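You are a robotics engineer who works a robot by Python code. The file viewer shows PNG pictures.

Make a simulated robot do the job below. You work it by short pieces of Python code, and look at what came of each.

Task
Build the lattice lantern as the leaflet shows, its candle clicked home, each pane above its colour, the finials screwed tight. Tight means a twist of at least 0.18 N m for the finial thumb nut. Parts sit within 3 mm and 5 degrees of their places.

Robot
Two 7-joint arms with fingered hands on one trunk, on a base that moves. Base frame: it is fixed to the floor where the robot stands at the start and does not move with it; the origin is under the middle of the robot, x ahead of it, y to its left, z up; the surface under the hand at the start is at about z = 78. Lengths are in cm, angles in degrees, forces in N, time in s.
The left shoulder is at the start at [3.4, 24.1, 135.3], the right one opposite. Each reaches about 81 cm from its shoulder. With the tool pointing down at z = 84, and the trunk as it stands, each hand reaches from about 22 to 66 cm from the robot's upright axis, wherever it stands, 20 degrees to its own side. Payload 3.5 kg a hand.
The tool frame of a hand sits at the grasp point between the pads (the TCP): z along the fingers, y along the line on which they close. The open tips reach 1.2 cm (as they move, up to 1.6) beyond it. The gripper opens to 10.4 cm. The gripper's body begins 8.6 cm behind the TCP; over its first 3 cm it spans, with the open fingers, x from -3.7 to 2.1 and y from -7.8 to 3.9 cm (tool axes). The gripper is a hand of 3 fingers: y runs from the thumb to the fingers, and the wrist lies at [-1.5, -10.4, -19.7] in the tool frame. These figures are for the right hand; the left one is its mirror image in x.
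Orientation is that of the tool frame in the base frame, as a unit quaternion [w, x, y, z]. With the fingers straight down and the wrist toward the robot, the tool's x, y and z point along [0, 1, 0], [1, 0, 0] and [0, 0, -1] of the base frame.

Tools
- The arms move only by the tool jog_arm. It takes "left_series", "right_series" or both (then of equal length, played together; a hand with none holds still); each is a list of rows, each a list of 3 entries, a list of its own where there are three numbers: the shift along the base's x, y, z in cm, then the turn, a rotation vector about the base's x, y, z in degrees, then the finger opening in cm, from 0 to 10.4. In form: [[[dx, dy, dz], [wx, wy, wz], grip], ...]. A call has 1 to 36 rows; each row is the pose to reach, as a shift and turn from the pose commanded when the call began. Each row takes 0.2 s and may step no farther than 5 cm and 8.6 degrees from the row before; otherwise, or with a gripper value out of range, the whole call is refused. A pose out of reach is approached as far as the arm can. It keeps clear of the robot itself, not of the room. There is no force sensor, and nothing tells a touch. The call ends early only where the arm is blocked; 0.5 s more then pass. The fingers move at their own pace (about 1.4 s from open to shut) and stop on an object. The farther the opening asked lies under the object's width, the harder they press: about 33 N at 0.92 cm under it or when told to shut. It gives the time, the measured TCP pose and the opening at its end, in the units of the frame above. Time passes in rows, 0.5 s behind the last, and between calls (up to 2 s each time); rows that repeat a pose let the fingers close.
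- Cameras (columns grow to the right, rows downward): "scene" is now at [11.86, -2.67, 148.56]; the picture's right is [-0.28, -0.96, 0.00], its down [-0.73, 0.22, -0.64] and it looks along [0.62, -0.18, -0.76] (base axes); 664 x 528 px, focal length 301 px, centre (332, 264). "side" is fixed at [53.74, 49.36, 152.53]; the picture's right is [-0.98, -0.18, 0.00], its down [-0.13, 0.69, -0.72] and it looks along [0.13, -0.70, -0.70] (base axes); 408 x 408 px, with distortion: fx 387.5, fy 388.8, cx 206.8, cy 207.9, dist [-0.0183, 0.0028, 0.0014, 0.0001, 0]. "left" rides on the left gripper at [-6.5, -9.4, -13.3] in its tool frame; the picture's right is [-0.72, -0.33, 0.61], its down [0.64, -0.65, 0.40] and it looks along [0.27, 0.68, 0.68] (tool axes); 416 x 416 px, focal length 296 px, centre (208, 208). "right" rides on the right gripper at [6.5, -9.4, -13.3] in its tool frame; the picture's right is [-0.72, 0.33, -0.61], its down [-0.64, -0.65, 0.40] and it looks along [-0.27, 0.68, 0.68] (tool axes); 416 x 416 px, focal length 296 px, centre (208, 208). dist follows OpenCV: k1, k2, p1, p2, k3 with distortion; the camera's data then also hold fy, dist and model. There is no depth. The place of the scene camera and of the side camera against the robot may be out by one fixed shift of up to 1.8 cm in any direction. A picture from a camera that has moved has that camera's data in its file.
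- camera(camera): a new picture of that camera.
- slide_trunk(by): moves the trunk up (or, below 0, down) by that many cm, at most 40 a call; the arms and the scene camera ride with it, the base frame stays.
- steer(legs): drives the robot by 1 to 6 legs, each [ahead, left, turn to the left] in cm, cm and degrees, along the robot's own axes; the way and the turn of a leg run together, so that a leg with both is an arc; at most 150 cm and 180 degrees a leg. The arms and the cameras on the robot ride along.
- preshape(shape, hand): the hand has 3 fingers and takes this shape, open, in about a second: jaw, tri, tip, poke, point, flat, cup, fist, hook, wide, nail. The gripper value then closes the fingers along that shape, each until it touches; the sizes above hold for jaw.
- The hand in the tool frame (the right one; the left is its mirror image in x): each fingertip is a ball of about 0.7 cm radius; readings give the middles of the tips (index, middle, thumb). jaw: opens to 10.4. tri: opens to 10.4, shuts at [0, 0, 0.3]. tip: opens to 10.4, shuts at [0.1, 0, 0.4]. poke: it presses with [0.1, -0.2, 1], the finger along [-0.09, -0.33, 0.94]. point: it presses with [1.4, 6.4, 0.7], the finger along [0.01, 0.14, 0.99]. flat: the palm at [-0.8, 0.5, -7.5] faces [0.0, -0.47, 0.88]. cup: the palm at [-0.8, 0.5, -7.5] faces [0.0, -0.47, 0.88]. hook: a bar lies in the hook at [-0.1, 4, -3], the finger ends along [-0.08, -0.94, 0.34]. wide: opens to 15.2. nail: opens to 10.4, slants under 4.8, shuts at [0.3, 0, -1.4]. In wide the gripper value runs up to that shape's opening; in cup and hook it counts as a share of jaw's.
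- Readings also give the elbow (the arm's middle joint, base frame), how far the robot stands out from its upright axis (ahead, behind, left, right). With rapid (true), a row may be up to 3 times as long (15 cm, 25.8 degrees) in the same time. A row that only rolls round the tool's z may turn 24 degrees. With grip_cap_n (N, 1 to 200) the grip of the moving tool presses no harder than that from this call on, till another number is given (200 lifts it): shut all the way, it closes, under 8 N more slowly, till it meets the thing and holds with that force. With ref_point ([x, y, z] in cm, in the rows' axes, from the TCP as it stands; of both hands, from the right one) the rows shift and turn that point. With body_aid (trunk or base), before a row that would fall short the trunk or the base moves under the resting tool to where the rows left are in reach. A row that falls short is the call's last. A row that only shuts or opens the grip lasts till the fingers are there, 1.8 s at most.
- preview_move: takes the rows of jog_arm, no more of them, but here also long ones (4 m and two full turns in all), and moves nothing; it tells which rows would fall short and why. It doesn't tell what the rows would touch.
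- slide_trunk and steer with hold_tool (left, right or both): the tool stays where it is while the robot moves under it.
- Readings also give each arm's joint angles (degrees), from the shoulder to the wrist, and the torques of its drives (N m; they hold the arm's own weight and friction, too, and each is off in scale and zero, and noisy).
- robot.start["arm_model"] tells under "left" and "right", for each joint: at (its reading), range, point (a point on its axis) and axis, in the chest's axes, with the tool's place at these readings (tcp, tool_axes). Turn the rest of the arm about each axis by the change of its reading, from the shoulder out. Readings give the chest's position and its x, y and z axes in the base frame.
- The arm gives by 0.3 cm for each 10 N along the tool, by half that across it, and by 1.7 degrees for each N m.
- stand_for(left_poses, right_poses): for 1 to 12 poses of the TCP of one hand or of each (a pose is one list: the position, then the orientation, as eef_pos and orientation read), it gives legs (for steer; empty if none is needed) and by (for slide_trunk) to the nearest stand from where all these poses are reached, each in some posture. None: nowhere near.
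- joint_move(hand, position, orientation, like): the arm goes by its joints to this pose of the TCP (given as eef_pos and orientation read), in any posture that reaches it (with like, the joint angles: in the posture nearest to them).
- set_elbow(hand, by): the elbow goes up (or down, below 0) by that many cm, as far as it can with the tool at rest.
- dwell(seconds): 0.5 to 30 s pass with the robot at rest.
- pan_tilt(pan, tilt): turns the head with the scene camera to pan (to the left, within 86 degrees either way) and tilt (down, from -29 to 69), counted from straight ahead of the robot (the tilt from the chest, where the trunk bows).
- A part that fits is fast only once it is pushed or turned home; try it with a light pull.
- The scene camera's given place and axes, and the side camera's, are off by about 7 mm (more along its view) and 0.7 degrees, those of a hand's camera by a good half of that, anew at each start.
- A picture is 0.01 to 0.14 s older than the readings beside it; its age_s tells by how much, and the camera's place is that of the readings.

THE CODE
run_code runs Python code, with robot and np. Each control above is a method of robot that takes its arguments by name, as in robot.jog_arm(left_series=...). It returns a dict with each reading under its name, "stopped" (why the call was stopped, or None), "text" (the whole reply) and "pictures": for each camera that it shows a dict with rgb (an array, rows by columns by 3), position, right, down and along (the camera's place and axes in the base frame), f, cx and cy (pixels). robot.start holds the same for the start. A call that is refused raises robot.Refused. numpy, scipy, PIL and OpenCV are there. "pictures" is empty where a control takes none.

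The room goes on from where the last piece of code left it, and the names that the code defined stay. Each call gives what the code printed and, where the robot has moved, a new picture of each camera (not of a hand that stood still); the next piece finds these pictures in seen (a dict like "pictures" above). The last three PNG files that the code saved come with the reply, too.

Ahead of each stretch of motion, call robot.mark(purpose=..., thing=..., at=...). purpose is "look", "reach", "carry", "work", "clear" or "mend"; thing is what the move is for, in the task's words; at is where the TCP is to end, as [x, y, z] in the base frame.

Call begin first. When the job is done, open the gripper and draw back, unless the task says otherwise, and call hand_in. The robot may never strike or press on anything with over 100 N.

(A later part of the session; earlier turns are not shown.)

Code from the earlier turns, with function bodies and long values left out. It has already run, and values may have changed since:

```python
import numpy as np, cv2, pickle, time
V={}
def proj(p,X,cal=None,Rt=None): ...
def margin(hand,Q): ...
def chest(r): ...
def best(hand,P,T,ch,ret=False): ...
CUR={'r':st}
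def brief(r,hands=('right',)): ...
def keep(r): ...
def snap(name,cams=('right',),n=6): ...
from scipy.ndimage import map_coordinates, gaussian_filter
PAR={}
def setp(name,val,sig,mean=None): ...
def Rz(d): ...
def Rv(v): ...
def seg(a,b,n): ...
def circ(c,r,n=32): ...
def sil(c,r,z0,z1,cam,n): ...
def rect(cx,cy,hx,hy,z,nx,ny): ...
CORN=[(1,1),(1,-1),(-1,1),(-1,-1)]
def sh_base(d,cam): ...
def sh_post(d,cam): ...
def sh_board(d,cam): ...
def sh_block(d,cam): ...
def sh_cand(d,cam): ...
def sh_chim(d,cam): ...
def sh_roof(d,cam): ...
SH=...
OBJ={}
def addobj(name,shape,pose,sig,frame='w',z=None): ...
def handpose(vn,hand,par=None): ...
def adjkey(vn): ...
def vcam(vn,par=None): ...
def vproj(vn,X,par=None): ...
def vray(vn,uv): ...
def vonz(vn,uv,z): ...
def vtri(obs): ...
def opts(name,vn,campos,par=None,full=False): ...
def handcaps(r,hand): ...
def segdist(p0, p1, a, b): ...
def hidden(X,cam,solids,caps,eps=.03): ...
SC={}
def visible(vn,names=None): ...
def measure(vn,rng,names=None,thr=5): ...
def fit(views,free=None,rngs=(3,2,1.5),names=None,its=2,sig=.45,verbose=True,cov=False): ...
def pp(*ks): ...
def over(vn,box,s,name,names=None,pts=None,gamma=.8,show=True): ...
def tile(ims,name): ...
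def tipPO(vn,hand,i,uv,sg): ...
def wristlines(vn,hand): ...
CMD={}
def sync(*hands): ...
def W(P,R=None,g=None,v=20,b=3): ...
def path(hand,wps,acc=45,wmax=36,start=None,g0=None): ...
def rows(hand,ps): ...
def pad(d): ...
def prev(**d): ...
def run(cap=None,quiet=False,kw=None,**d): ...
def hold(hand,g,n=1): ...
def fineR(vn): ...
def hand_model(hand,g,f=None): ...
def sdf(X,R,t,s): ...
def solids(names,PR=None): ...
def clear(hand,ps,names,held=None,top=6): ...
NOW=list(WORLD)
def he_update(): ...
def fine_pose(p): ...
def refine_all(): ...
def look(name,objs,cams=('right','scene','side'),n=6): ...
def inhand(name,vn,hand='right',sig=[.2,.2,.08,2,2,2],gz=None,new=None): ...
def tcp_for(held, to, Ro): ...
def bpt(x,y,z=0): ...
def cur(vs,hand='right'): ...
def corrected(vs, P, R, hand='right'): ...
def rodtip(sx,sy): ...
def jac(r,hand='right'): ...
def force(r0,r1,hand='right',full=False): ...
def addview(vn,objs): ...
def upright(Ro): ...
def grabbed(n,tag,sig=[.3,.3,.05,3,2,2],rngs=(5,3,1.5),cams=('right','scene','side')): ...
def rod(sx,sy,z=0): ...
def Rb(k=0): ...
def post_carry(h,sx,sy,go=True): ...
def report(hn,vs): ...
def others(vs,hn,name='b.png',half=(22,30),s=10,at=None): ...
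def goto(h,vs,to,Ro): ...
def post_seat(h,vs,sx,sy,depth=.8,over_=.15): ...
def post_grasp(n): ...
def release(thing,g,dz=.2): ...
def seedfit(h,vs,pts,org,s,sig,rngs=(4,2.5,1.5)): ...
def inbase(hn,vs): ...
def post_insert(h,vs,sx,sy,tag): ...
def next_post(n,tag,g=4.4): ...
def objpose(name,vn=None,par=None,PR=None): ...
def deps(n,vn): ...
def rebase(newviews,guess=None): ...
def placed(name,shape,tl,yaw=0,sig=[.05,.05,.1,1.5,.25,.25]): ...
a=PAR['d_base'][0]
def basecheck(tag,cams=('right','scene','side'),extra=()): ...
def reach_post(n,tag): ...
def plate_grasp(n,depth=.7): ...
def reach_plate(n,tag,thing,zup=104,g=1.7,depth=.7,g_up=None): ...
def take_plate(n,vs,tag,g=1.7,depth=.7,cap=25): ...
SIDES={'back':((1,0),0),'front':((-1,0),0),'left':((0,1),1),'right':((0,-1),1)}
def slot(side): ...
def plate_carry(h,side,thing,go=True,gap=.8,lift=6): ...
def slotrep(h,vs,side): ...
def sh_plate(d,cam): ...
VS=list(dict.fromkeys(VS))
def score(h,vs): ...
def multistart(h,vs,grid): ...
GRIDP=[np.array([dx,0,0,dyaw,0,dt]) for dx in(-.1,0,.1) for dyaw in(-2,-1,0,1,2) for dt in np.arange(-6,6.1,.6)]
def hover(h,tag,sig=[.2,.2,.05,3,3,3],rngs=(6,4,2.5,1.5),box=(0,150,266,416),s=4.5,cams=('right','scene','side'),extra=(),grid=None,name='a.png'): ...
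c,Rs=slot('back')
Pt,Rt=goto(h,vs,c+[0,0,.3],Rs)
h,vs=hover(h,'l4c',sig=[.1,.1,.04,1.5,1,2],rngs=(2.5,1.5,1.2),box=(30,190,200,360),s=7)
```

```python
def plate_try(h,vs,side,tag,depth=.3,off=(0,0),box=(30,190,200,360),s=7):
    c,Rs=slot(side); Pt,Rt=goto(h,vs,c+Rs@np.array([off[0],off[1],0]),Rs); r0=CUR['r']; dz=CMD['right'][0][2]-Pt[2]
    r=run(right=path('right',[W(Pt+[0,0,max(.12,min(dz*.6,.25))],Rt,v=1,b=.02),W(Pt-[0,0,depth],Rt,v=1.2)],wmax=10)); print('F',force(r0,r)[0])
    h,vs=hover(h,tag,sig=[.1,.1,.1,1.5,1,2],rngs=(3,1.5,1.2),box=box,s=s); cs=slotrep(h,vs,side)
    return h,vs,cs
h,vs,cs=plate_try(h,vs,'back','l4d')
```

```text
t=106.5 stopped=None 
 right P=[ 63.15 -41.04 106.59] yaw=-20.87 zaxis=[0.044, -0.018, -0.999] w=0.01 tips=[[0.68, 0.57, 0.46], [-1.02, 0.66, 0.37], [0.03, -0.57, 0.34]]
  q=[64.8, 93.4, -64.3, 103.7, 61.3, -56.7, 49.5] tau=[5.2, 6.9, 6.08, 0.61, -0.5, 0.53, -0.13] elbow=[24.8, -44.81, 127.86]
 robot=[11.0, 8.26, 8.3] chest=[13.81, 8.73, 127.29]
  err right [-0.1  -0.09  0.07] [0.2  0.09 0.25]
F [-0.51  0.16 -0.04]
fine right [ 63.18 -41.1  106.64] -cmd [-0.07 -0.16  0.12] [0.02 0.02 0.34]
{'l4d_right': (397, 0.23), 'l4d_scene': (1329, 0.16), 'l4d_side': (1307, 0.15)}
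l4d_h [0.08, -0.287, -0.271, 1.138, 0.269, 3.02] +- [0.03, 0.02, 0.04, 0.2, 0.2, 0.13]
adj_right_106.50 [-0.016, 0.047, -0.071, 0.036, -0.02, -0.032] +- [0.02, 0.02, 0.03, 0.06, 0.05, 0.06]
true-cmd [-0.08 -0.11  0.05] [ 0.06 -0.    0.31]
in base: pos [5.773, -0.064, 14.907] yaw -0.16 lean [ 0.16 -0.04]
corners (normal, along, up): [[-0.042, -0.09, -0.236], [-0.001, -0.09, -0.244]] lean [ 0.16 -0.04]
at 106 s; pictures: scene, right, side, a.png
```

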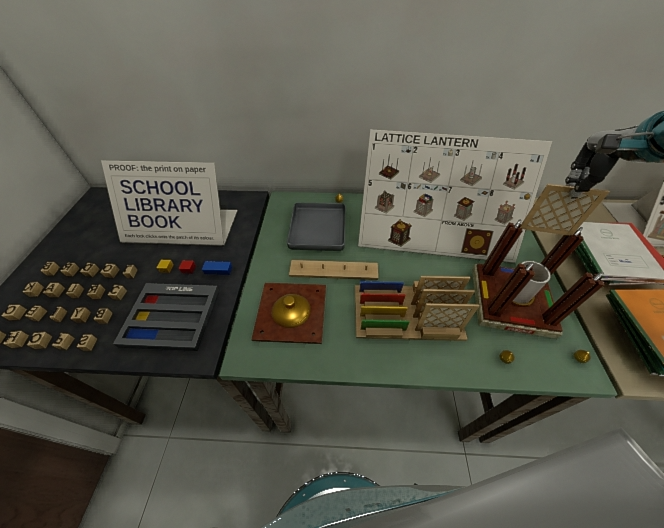

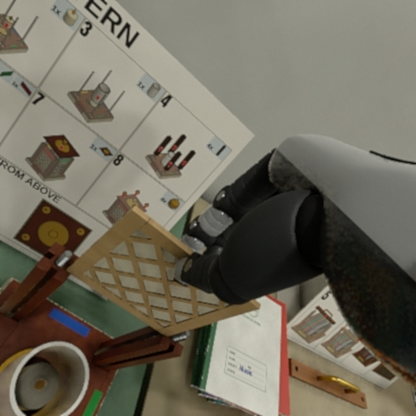

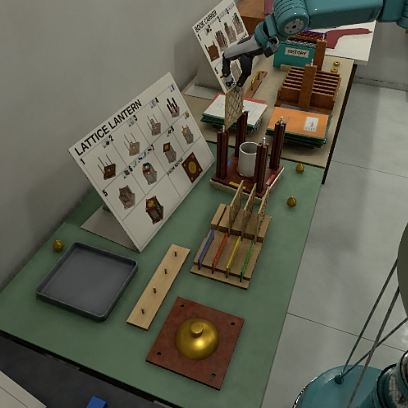

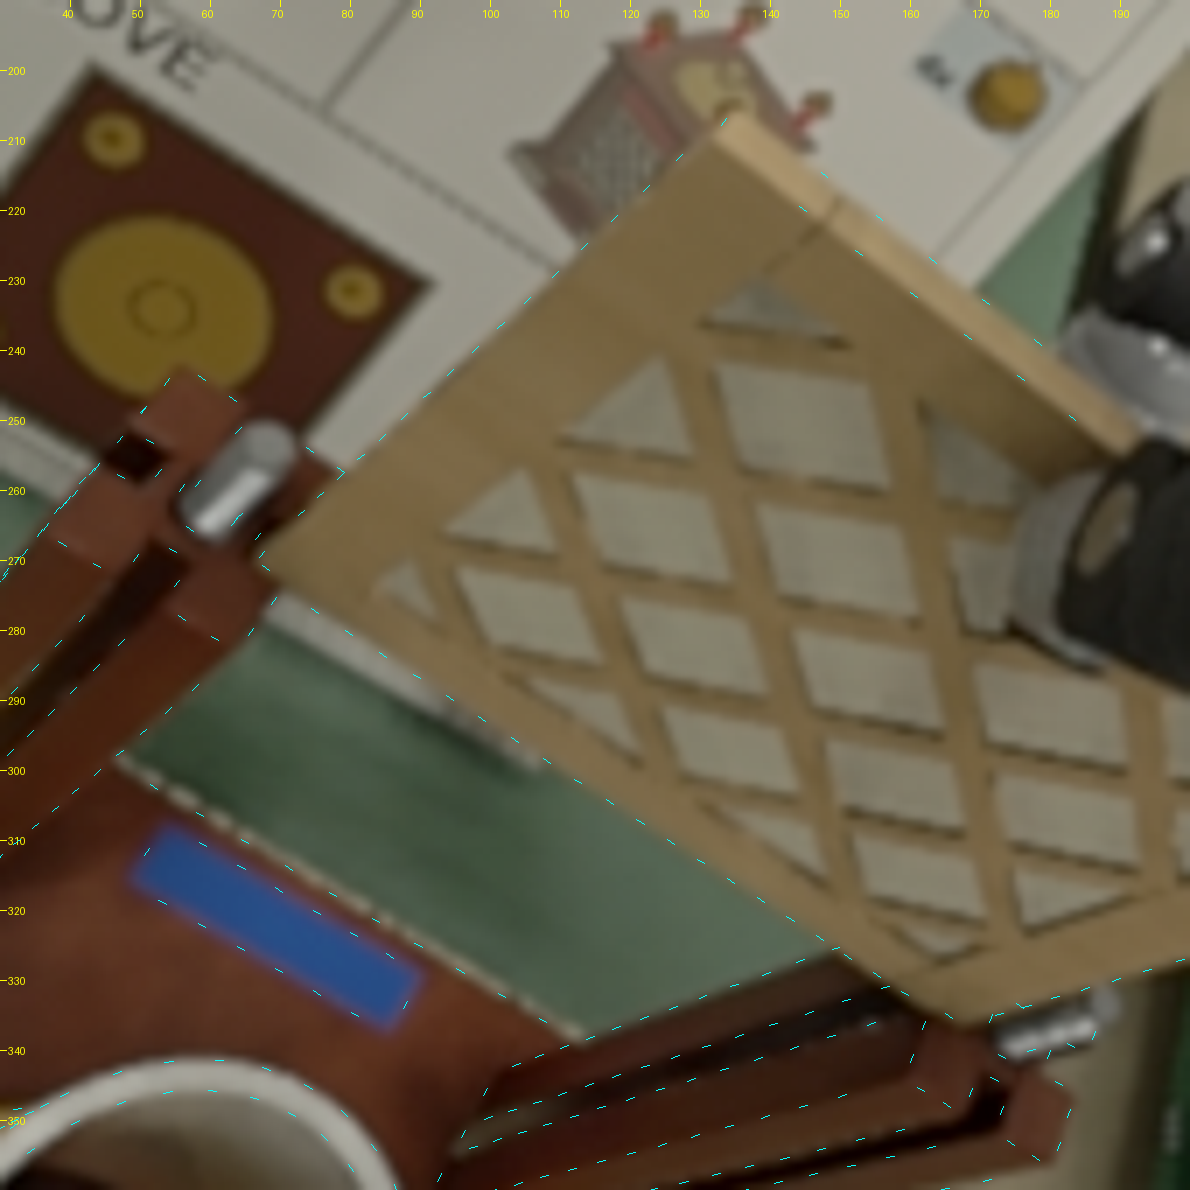

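```python
def plate_down(h,vs,side,tag,depth,v=6,slow=1.0,box=(20,170,286,400),s=5,rngs=(3,1.5,1.2)):
    c,Rs=slot(side); Pt,Rt=goto(h,vs,c-[0,0,depth],Rs); r0=CUR['r']; P0=CMD['right'][0]; D=P0[2]-Pt[2]
    wps=[W([Pt[0],Pt[1],P0[2]-min(1,D*.4)],Rt,v=min(v,4),b=.3)]+([W(Pt+[0,0,slow],v=v,b=.2),W(Pt,v=2)] if D>3.5 else [W(Pt,v=min(v,4))])
    r=run(right=path('right',wps)); print('F',force(r0,r)[0])
    h,vs=hover(h,tag,sig=[.1,.1,.1,1.5,1,2],rngs=rngs,box=box,s=s); cs=slotrep(h,vs,side)
    return h,vs,cs
h,vs,cs=plate_down(h,vs,'back','l4e',2.7)
if cs[:,2].max()<-2.45 and np.abs(cs[:,0]).max()<.15:
    h,vs,cs=plate_down(h,vs,'back','l4f',15.15+.1,v=9); others(vs,h,half=(38,55),s=9,at=objpose(h,vs[0])[1]+[0,0,6])
```

```text
t=107.8 stopped=None 
 right P=[ 63.24 -41.01 103.97] yaw=-21.29 zaxis=[0.055, -0.02, -0.998] w=0.01 tips=[[0.48, 0.57, 0.36], [-1.22, 0.73, 0.33], [0.03, -0.57, 0.34]]
  q=[62.2, 92.8, -66.5, 103.7, 57.4, -52.9, 53.8] tau=[5.28, 6.6, 6.08, 0.48, -0.53, 0.53, -0.09] elbow=[25.03, -44.36, 127.26]
 robot=[11.0, 8.26, 8.3] chest=[13.81, 8.73, 127.29]
  err right [-0.04 -0.16 -0.09] [ 0.18 -0.42  0.08]
F [ 0.47 -0.13 -0.36]
fine right [ 63.33 -40.85 104.08] -cmd [0.05 0.01 0.02] [ 0.22 -0.36  0.06]
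{'l4e_right': (397, 0.21), 'l4e_scene': (1316, 0.16), 'l4e_side': (1298, 0.16)}
l4e_h [0.059, -0.364, -0.243, 0.383, -0.458, 3.39] +- [0.03, 0.02, 0.04, 0.22, 0.26, 0.13]
adj_right_107.80 [-0.054, -0.076, -0.072, -0.03, 0.01, 0.066] +- [0.02, 0.02, 0.03, 0.06, 0.06, 0.06]
true-cmd [-0.   -0.07 -0.06] [ 0.19 -0.35  0.13]
in base: pos [5.814, -0.061, 12.367] yaw -1.36 lean [0.1  0.44]
corners (normal, along, up): [[0.105, -0.087, -2.819], [-0.066, -0.085, -2.741]] lean [0.1  0.44]
t=110.0 stopped=None 
 right P=[ 63.24 -40.76  91.76] yaw=-20.62 zaxis=[0.056, -0.017, -0.998] w=0.01 tips=[[0.48, 0.57, 0.36], [-1.22, 0.73, 0.33], [0.03, -0.57, 0.34]]
  q=[50.8, 85.0, -74.6, 95.1, 40.3, -37.3, 69.1] tau=[4.81, 7.9, 5.02, 0.85, -0.27, 0.35, -0.16] elbow=[27.72, -43.78, 123.88]
 robot=[11.0, 8.26, 8.3] chest=[13.8, 8.73, 127.29]
  err right [0.   0.08 0.16] [-0.06 -0.21 -0.21]
F [-4.12  0.74  2.  ]
fine right [ 63.21 -40.88  91.52] -cmd [-0.03 -0.04 -0.07] [-0.21 -0.16 -0.02]
{'l4f_right': (312, 0.3), 'l4f_scene': (1233, 0.16), 'l4f_side': (1192, 0.15)}
l4f_h [0.06, -0.364, -0.242, 0.456, -0.446, 3.073] +- [0.06, 0.1, 0.08, 0.78, 0.9, 0.24]
adj_right_110.00 [0.025, -0.001, 0.105, 0.076, 0.007, 0.001] +- [0.01, 0.01, 0.01, 0.05, 0.07, 0.06]
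true-cmd [-0.01 -0.04  0.03] [-0.14 -0.15 -0.02]
in base: pos [5.827, -0.022, -0.011] yaw -0.46 lean [-0.24  0.37]
corners (normal, along, up): [[0.038, -0.047, -15.191], [0.025, -0.047, -15.125]] lean [-0.25  0.37]
at 110 s; pictures: scene, right, side, a.png, b.png
```

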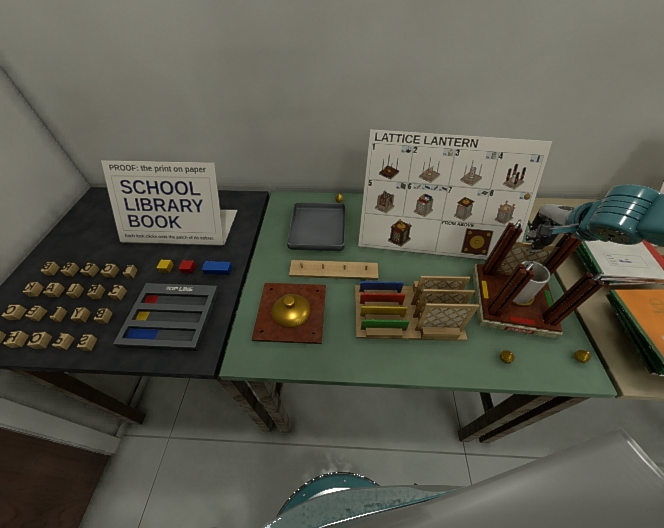

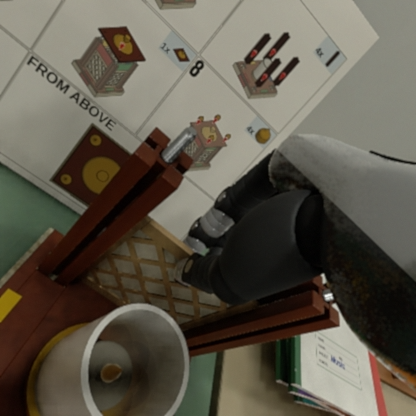

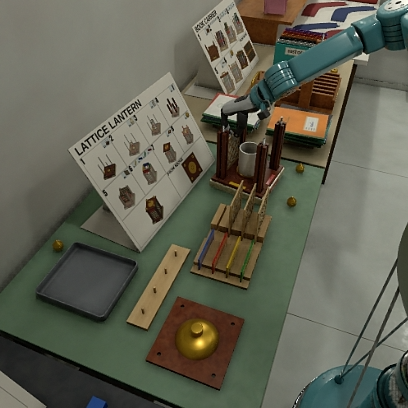

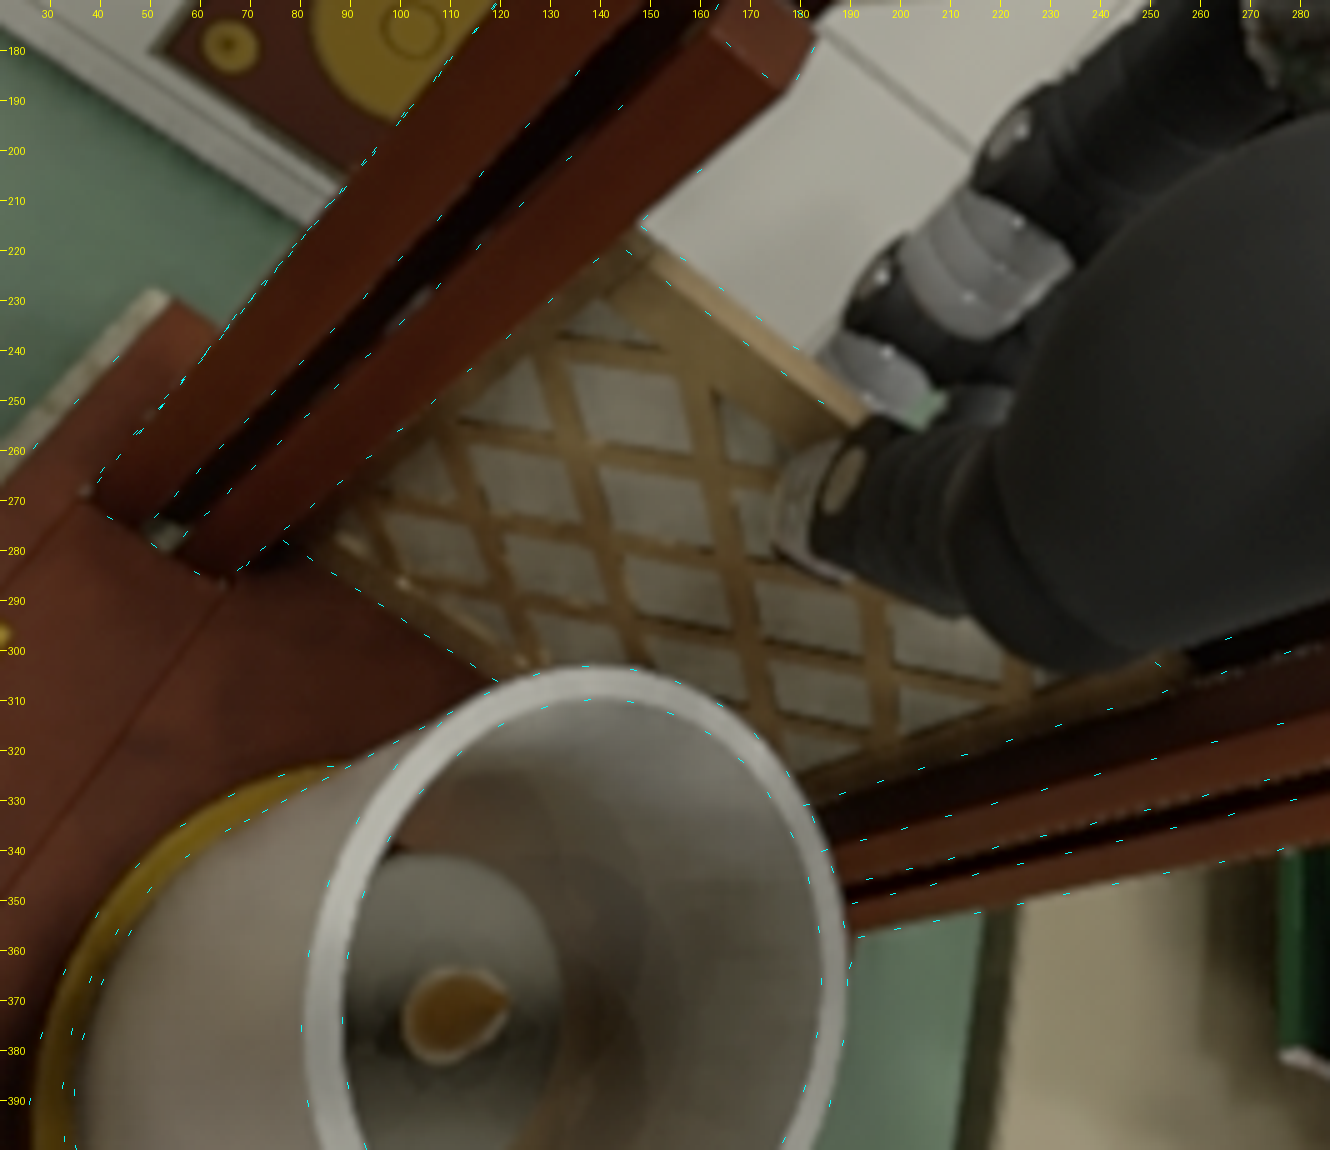

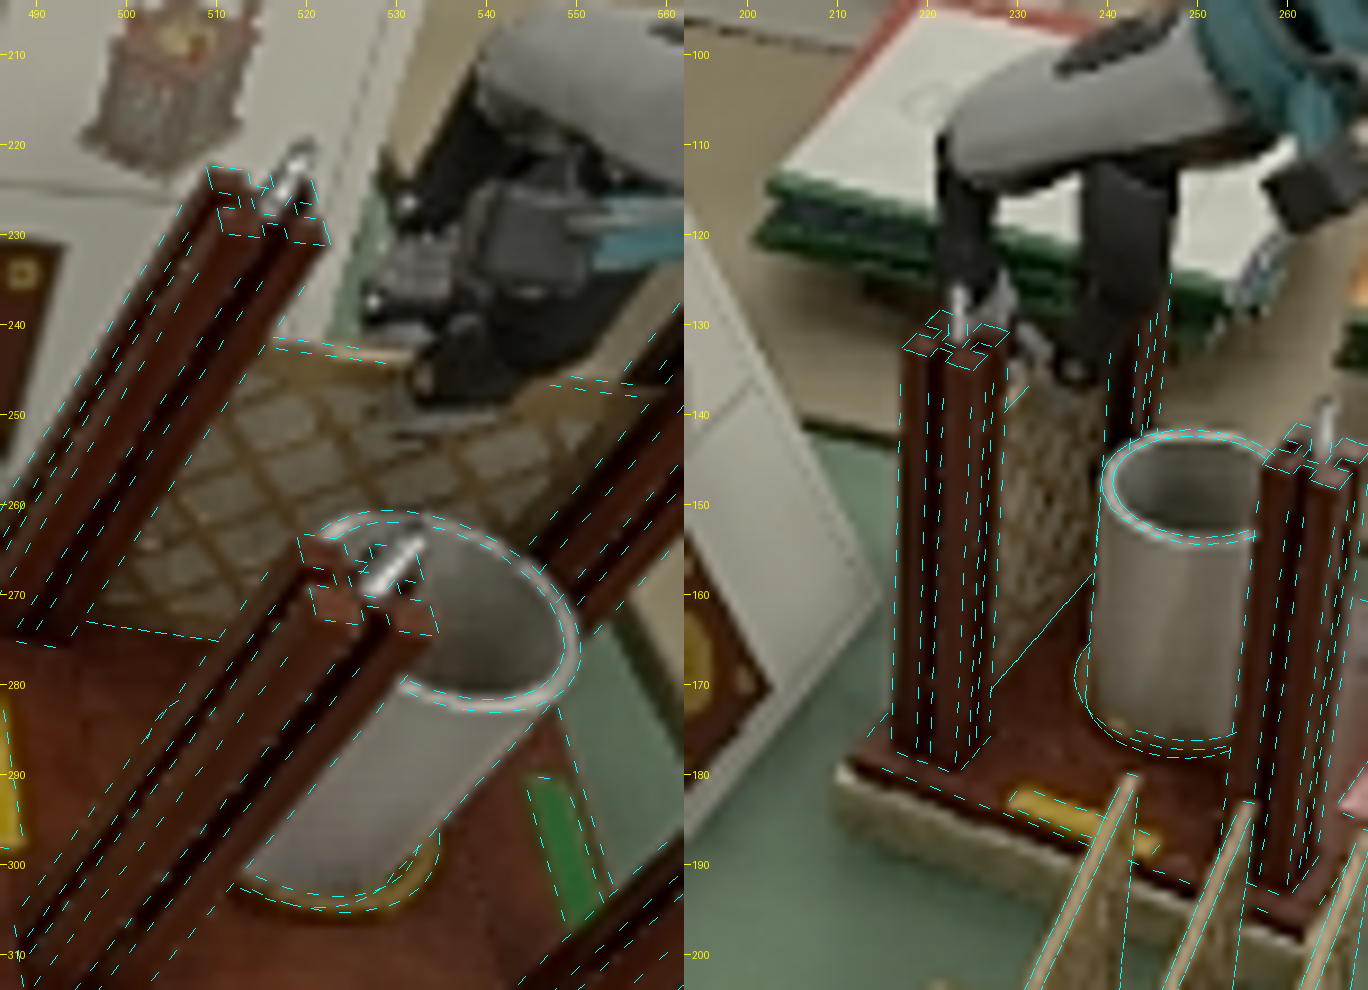

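```python
def placed_plate(name,shape,side,z=0):
    (sx,sy),k=SIDES[side]; placed(name,shape,[sx*a,sy*a,z],90*k,[.05,.05,.08,.4,.2,.3])
placed_plate('LB','lat','back')
release('lattice',1.7,dz=.08)
vs,moved=basecheck('l4g',extra=('LB',))
if not moved:
    vs=reach_plate('L3','l3a','lattice',zup=104)
    h,vs=take_plate('L3',vs,'l3a')
    PAR[h][4:6]=[0,2.5]; PAR[h][3]=1
    plate_carry(h,'right','lattice',False,gap=2.4)
    c,Rs=slot('right'); Pt,Rt=tcp_for(h,c-[0,0,15.2],Rs); print(best('right',Pt,Rt,chest(CUR['r']),True))
```

```text
fine right [ 63.19 -40.88  91.5 ] -cmd [-0.05 -0.04 -0.18] [-0.2  -0.07 -0.02]
base shift [-0.01  0.04  0.08]
LB [5.781, -0.0, -0.028, 0.087, -0.017, -0.167] +- [0.04, 0.05, 0.06, 0.35, 0.2, 0.19]
clear: [('LB', (0.57, 'thumb', 1)), ('L3', (1.24, 'thumb', 13)), ('L2', (1.44, 'thumb', 13)), ('chimB', (1.72, 'thumb', 1)), ('Q_BL', (2.59, 'thumb', 1)), ('Q_BR', (3.17, 'fing', 2))]
t=114.5 stopped=None 
 right P=[ 59.03 -20.03  91.34] yaw=-9.66 zaxis=[0.002, 0.001, -1.0] w=1.50 tips=[[0.56, 1.5, 0.39], [-1.13, 1.48, 0.34], [-0.05, -1.59, 0.33]]
  q=[55.3, 72.3, -78.7, 120.8, 27.6, -64.0, 82.8] tau=[7.22, 6.34, 5.9, 2.55, -0.62, 0.12, -0.19] elbow=[32.82, -40.87, 120.12]
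 robot=[11.0, 8.26, 8.3] chest=[13.95, 8.82, 127.2]
  err right [-0.1  -0.14 -0.2 ] [ 0.07 -0.09 -0.09]
fine right [ 58.91 -19.97  91.32] -cmd [-0.22 -0.08 -0.21] [ 0.28 -0.04  0.04]
{'l3a0_right': (415, 0.22), 'l3a0_scene': (843, 0.14), 'l3a0_side': (905, 0.15)}
L3 [59.112, -20.009, 0.0, -9.395, 0.0, -0.212] +- [0.06, 0.02, 0.0, 0.25, 0.0, 0.33]
true-cmd [-0.1  -0.13 -0.24]
t=116.7 stopped=None 
 right P=[ 59.3  -19.78  89.43] yaw=-9.65 zaxis=[0.002, -0.006, -1.0] w=0.00 tips=[[0.49, 0.55, 0.32], [-1.08, 0.58, 0.39], [-0.09, -0.64, 0.28]]
  q=[53.4, 70.2, -79.3, 118.3, 24.7, -63.1, 84.0] tau=[7.4, 5.9, 4.87, 3.01, -0.3, 0.19, -0.18] elbow=[33.13, -40.81, 118.81]
 robot=[11.0, 8.26, 8.3] chest=[13.94, 8.82, 127.2]
  err right [ 0.06 -0.02 -0.14] [-0.08 -0.15 -0.23]
fine right [ 59.29 -19.91  89.5 ] -cmd [ 0.05 -0.14 -0.07] [-0.02 -0.15 -0.14]
{'l3a_right': (395, 0.23), 'l3a_scene': (780, 0.14), 'l3a_side': (883, 0.14)}
L3h [-0.064, -0.305, -0.297, 0.106, 0.21, 0.16] +- [0.03, 0.03, 0.04, 0.28, 0.28, 0.41]
adj_right_116.70 [-0.078, 0.025, -0.106, -0.014, 0.106, 0.025] +- [0.01, 0.01, 0.02, 0.05, 0.05, 0.03]
true-cmd [-0.03 -0.12 -0.18]
clear: [('blkL*', (-1.05, 'held', 1)), ('base*', (0.62, 'held', 20)), ('rack*', (0.75, 'held', 1)), ('table*', (1.22, 'held', 1)), ('L2', (1.71, 'thumb', 1)), ('pR*', (2.12, 'held', 1))]
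20 rows: every row is in reach
right fingertips at the last pose, as now bent (base frame): [[55.2, -44.1, 108.9], [56.7, -44.5, 109.0], [55.2, -45.4, 109.1]]
(np.float64(27.116962944593297), array([  40.78,   75.61,  -53.07,   47.12,  132.71,  -77.75, -105.93]))
at 117 s; pictures: scene, right, side, a.png
```

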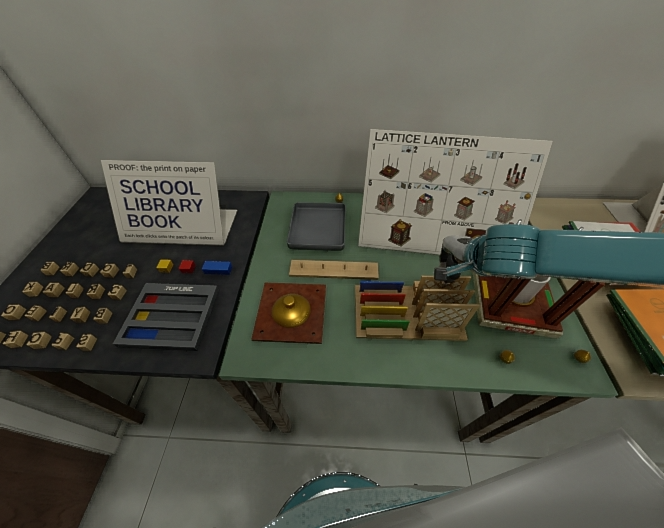

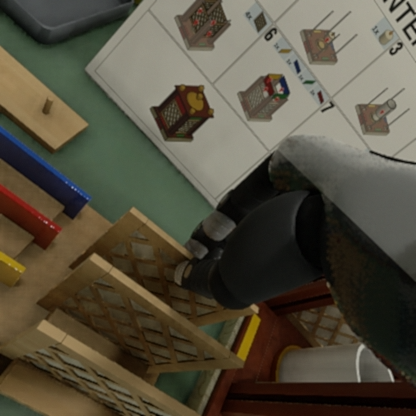

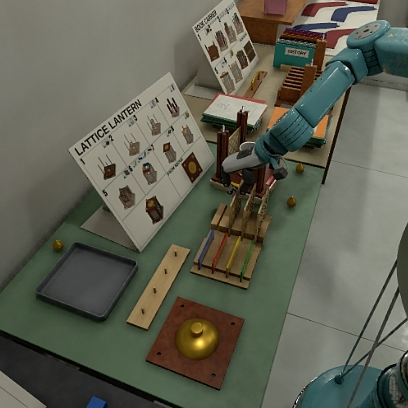

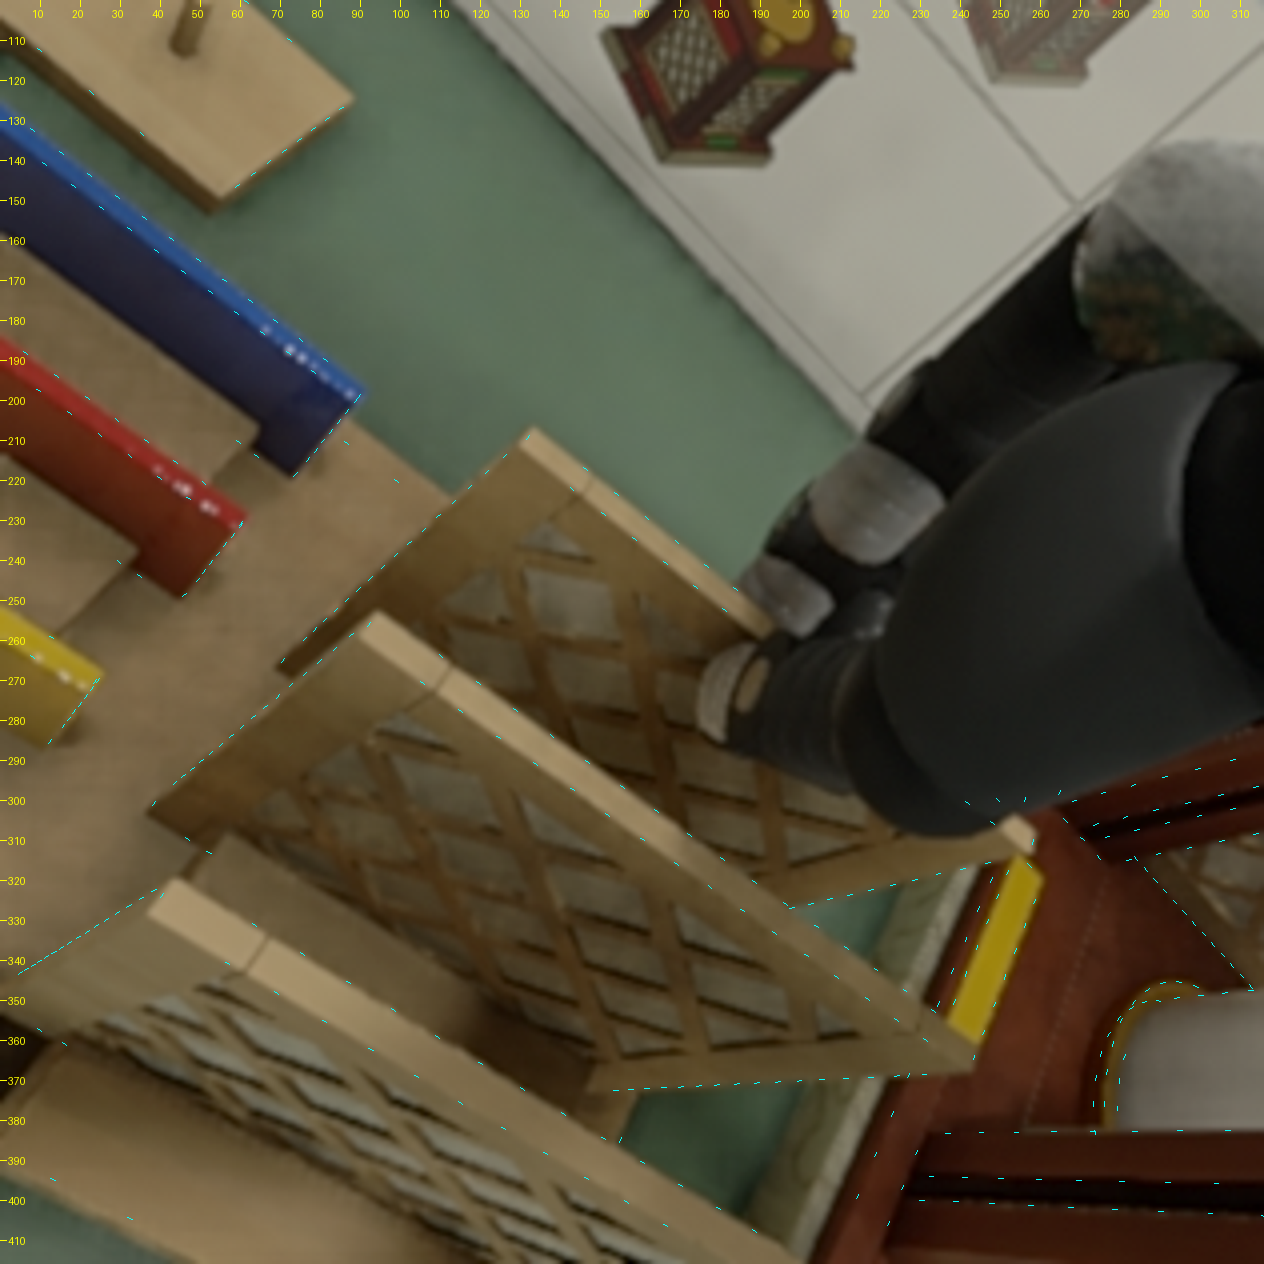

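```python
def plate_preview(h,side,D):
    c,Rs=slot(side); Pt,Rt=tcp_for(h,c+[0,0,2.4],Rs); P0,R0=CMD['right']; up=Pt[2]+2.1
    pr=path('right',[W(P0+[0,0,6],v=8,b=1),W([P0[0],P0[1],up],b=4,v=20),W([Pt[0],Pt[1],up+.3],Rt,b=1.3,v=20),W(Pt-[0,0,2.4+D],v=16)],wmax=40)
    return 'every row' in prev(right=pr)['text']
if plate_preview(h,'right',15.3):
    r=plate_carry(h,'right','lattice',gap=2.4)
    h,vs=hover(h,'l3b',sig=[.2,.2,.05,3,1.5,4],rngs=(3,2,1.5,1.2),box=(20,170,286,400),s=5,grid=GRIDP); slotrep(h,vs,'right'); others(vs,h,half=(38,45),s=9)
```

```text
25 rows: every row is in reach
right fingertips at the last pose, as now bent (base frame): [[55.2, -44.1, 91.2], [56.7, -44.5, 91.3], [55.2, -45.4, 91.4]]
clear: [('blkL*', (-1.05, 'held', 1)), ('base*', (0.62, 'held', 20)), ('rack*', (0.75, 'held', 1)), ('table*', (1.22, 'held', 1)), ('L2', (1.71, 'thumb', 1)), ('pR*', (2.12, 'held', 1))]
t=121.2 stopped=None 
 right P=[ 55.41 -44.73 109.33] yaw=69.13 zaxis=[0.012, 0.041, -0.999] w=0.00 tips=[[0.58, 0.47, 0.38], [-0.99, 0.67, 0.22], [-0.03, -0.73, 0.17]]
  q=[74.4, 87.1, -64.7, 59.9, 126.1, -92.3, -86.2] tau=[5.92, 5.73, 5.61, 1.63, 0.37, 0.03, -0.12] elbow=[27.58, -43.97, 126.69]
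 robot=[11.0, 8.26, 8.3] chest=[13.76, 8.78, 127.31]
  err right [-0.1  -0.07 -0.02] [-0.03  0.19 -0.29]
fine right [ 55.4 -44.7 109.3] -cmd [-0.11 -0.04 -0.05] [ 0.06  0.29 -0.18]
{'l3b_right': (1029, 0.21), 'l3b_scene': (1289, 0.16), 'l3b_side': (1283, 0.15)}
l3b_h [-0.034, -0.127, -0.347, 4.903, -1.478, 5.652] +- [0.02, 0.02, 0.02, 0.17, 0.18, 0.12]
adj_right_121.20 [0.057, -0.019, 0.054, 0.118, -0.04, -0.096] +- [0.02, 0.01, 0.02, 0.03, 0.05, 0.02]
true-cmd [-0.05 -0.06  0.01] [ 0.18  0.25 -0.28]
in base: pos [0.079, -6.368, 17.537] yaw 93.49 lean [-1.55  2.96]
corners (normal, along, up): [[-0.898, -0.083, 2.254], [-0.253, -0.06, 2.496]] lean [2.96 1.55]
at 121 s; pictures: scene, right, side, a.png, b.png
```

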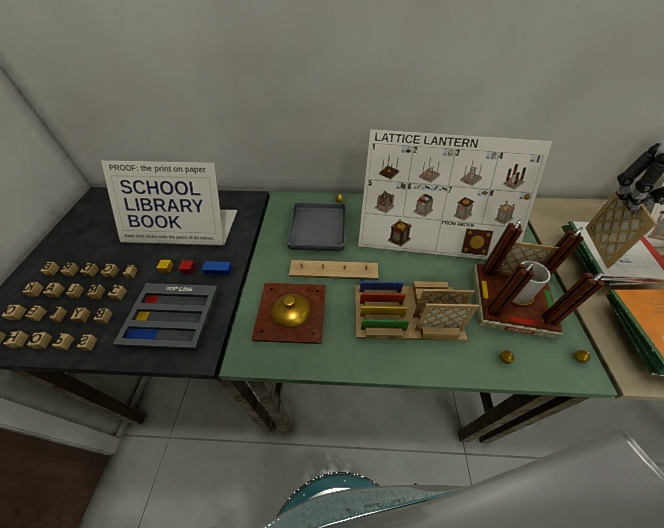

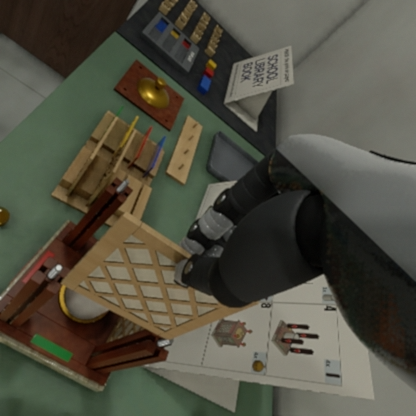

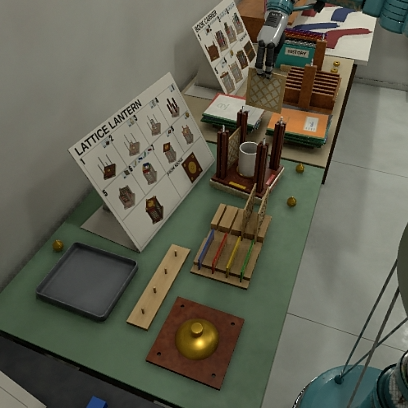

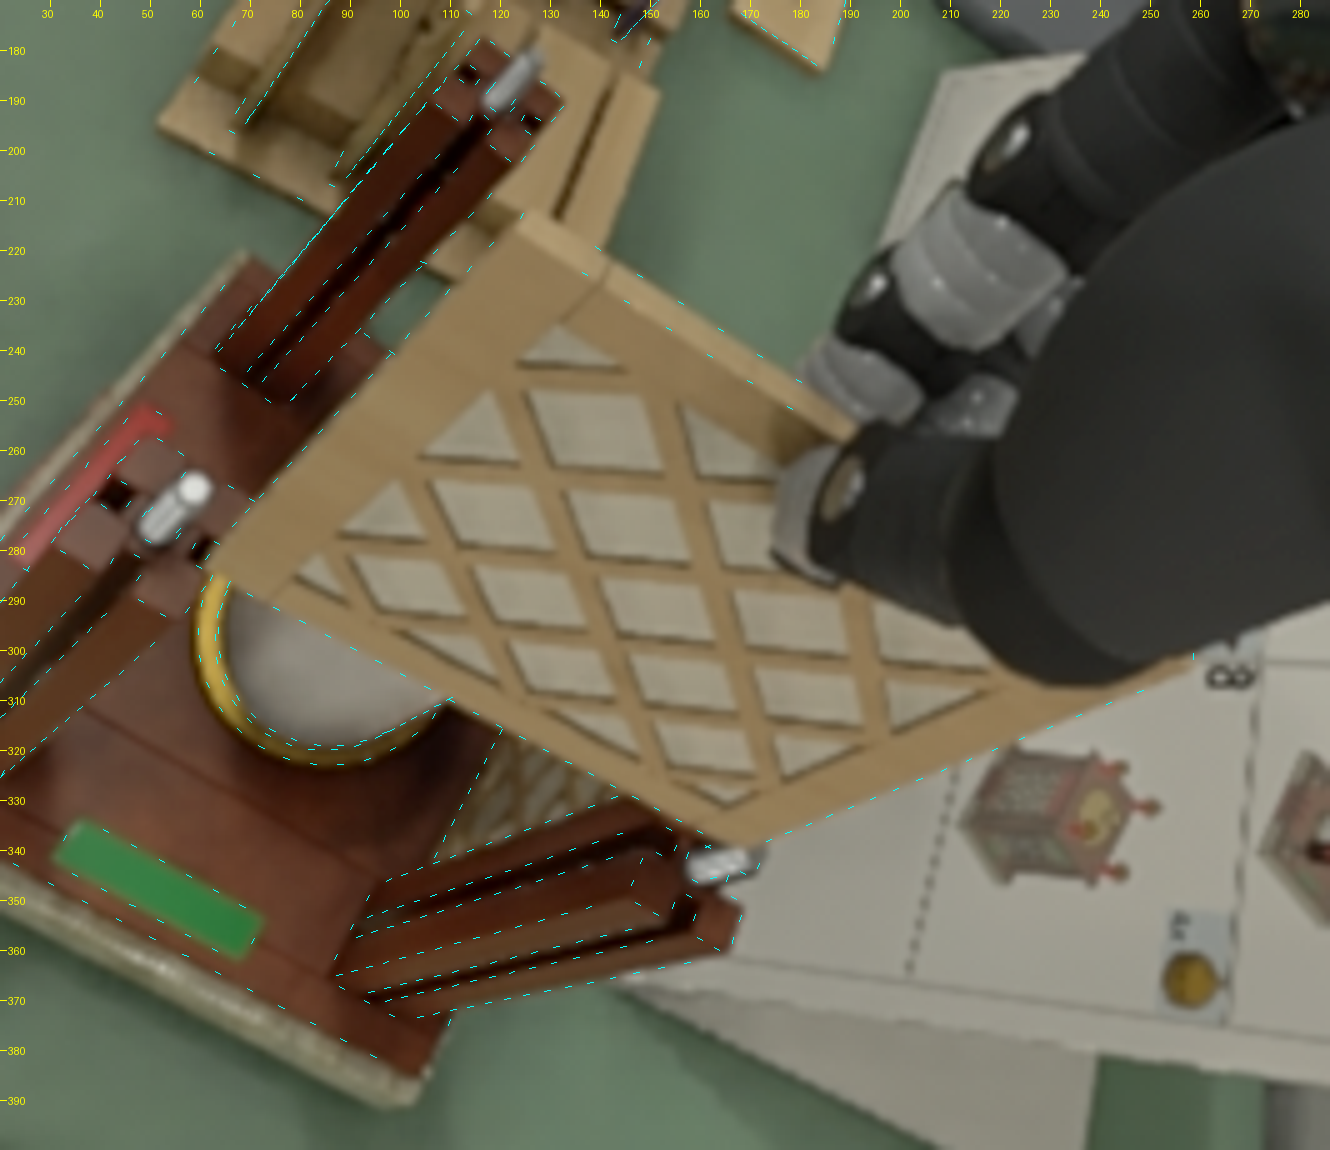

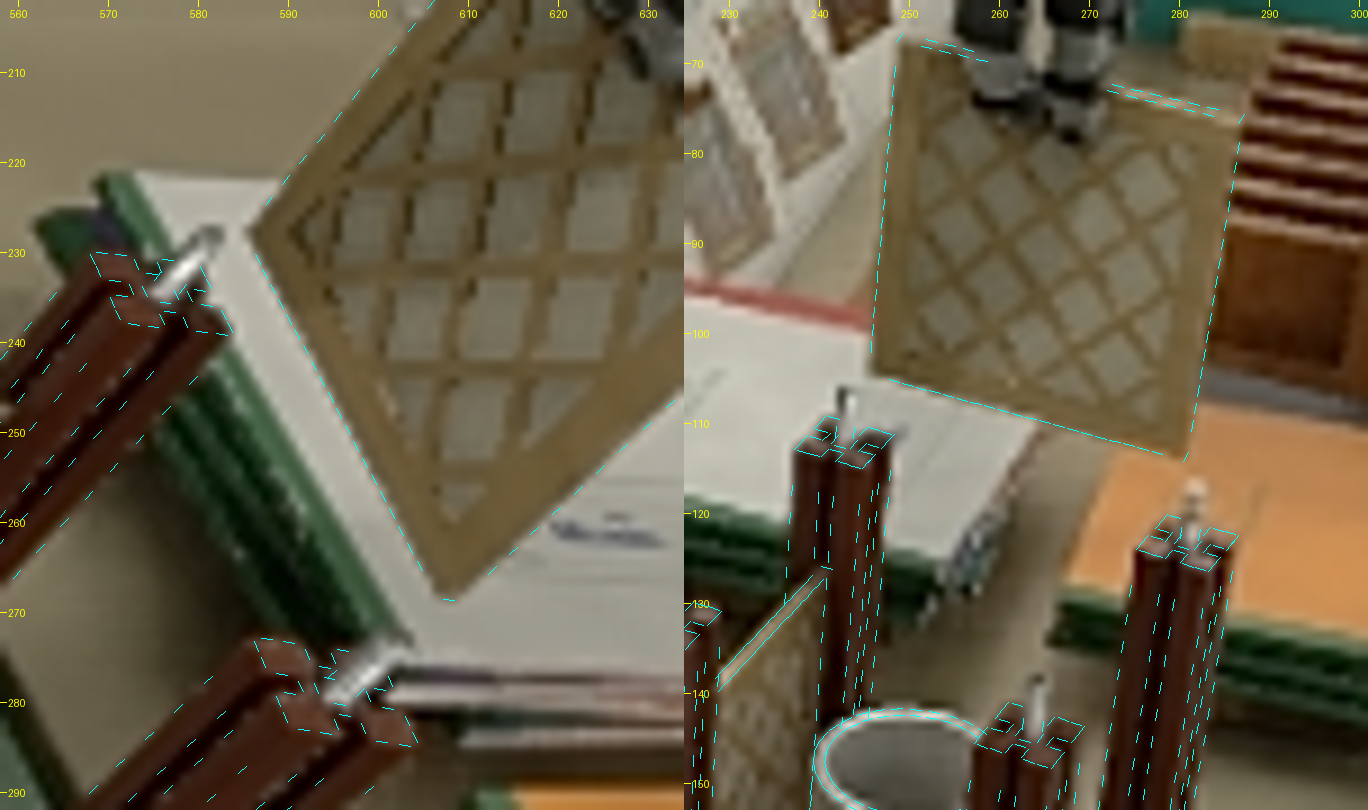

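```python
VS+=vs+['l4c_right','l3a_right']; VS=list(dict.fromkeys(VS))
fit(VS,rngs=(1.5,),verbose=False)
pp('cal_right','base','Q_BL','Q_BR','Q_FL','Q_FR',h,adjkey(vs[0])); report(h,vs); slotrep(h,vs,'right')
def plate_near(h,vs,side,tag,gap=.3,box=(30,190,200,360),s=7,extra=()):
    c,Rs=slot(side); Pt,Rt=goto(h,vs,c+[0,0,gap],Rs); dz=CMD['right'][0][2]-Pt[2]
    r=run(right=path('right',[W(Pt+[0,0,dz*.85],Rt,v=2.5,b=.3),W(Pt,v=2.5)],wmax=15))
    h,vs=hover(h,tag,sig=[.1,.1,.04,1.5,1,2],rngs=(3,2,1.5,1.2),box=box,s=s,extra=extra); cs=slotrep(h,vs,side); others(vs,h,half=(38,45),s=9)
    return h,vs,cs
h,vs,cs=plate_near(h,vs,'right','l3c')
```

```text
cal_right [0.403, 0.186, -0.534, -0.14, 0.165, 0.412] +- [0.03, 0.03, 0.03, 0.03, 0.03, 0.03]
base [57.699, -39.366, 81.109, -19.511, 0.0, 0.0] +- [0.03, 0.03, 0.02, 0.06, 0.0, 0.0]
Q_BL [5.819, 5.823, -0.797, 0.5, -0.027, -0.016] +- [0.02, 0.01, 0.02, 0.28, 0.06, 0.09]
Q_BR [5.794, -5.776, -0.789, 1.475, -0.009, -0.046] +- [0.02, 0.02, 0.03, 0.33, 0.08, 0.09]
Q_FL [-5.747, 5.83, -0.774, -0.496, -0.037, -0.027] +- [0.02, 0.03, 0.03, 0.45, 0.12, 0.1]
Q_FR [-5.751, -5.778, -0.764, -0.522, -0.033, -0.058] +- [0.02, 0.02, 0.03, 0.3, 0.1, 0.08]
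l3b_h [-0.041, -0.144, -0.336, 4.885, -1.459, 5.671] +- [0.03, 0.03, 0.03, 0.18, 0.18, 0.13]
adj_right_121.20 [0.035, -0.011, 0.053, 0.11, -0.039, -0.084] +- [0.04, 0.04, 0.03, 0.05, 0.05, 0.03]
true-cmd [-0.07 -0.05  0.01] [ 0.17  0.25 -0.27]
in base: pos [0.075, -6.368, 17.545] yaw 93.49 lean [-1.53  2.99]
corners (normal, along, up): [[-0.908, -0.081, 2.26], [-0.253, -0.057, 2.499]] lean [2.99 1.53]
t=122.7 stopped=None 
 right P=[ 55.71 -44.85 107.31] yaw=65.77 zaxis=[0.015, 0.101, -0.995] w=0.00 tips=[[0.61, 0.41, 0.45], [-1.21, 0.68, 0.37], [-0.03, -0.73, 0.17]]
  q=[70.5, 86.9, -66.7, 57.3, 132.0, -88.7, -88.1] tau=[5.45, 6.21, 5.03, 0.72, 0.52, -0.05, -0.18] elbow=[27.51, -43.56, 126.49]
 robot=[11.0, 8.26, 8.3] chest=[13.77, 8.77, 127.31]
  err right [-0.02 -0.14  0.02] [ 0.14 -0.14  0.09]
fine right [ 55.69 -44.9  107.22] -cmd [-0.04 -0.19 -0.08] [ 0.09 -0.08  0.09]
{'l3c_right': (1017, 0.21), 'l3c_scene': (1276, 0.16), 'l3c_side': (1276, 0.15)}
l3c_h [-0.06, -0.16, -0.352, 4.208, -0.847, 5.824] +- [0.02, 0.02, 0.02, 0.17, 0.19, 0.12]
adj_right_122.70 [-0.043, 0.049, 0.032, 0.108, -0.022, -0.078] +- [0.02, 0.01, 0.02, 0.03, 0.05, 0.02]
true-cmd [-0.08 -0.14 -0.04] [ 0.2  -0.1   0.01]
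in base: pos [-0.017, -5.898, 15.397] yaw 89.51 lean [0.35 0.03]
corners (normal, along, up): [[-0.077, 0.024, 0.263], [-0.144, 0.024, 0.201]] lean [ 0.03 -0.35]
at 123 s; pictures: scene, right, side, a.png, b.png
```

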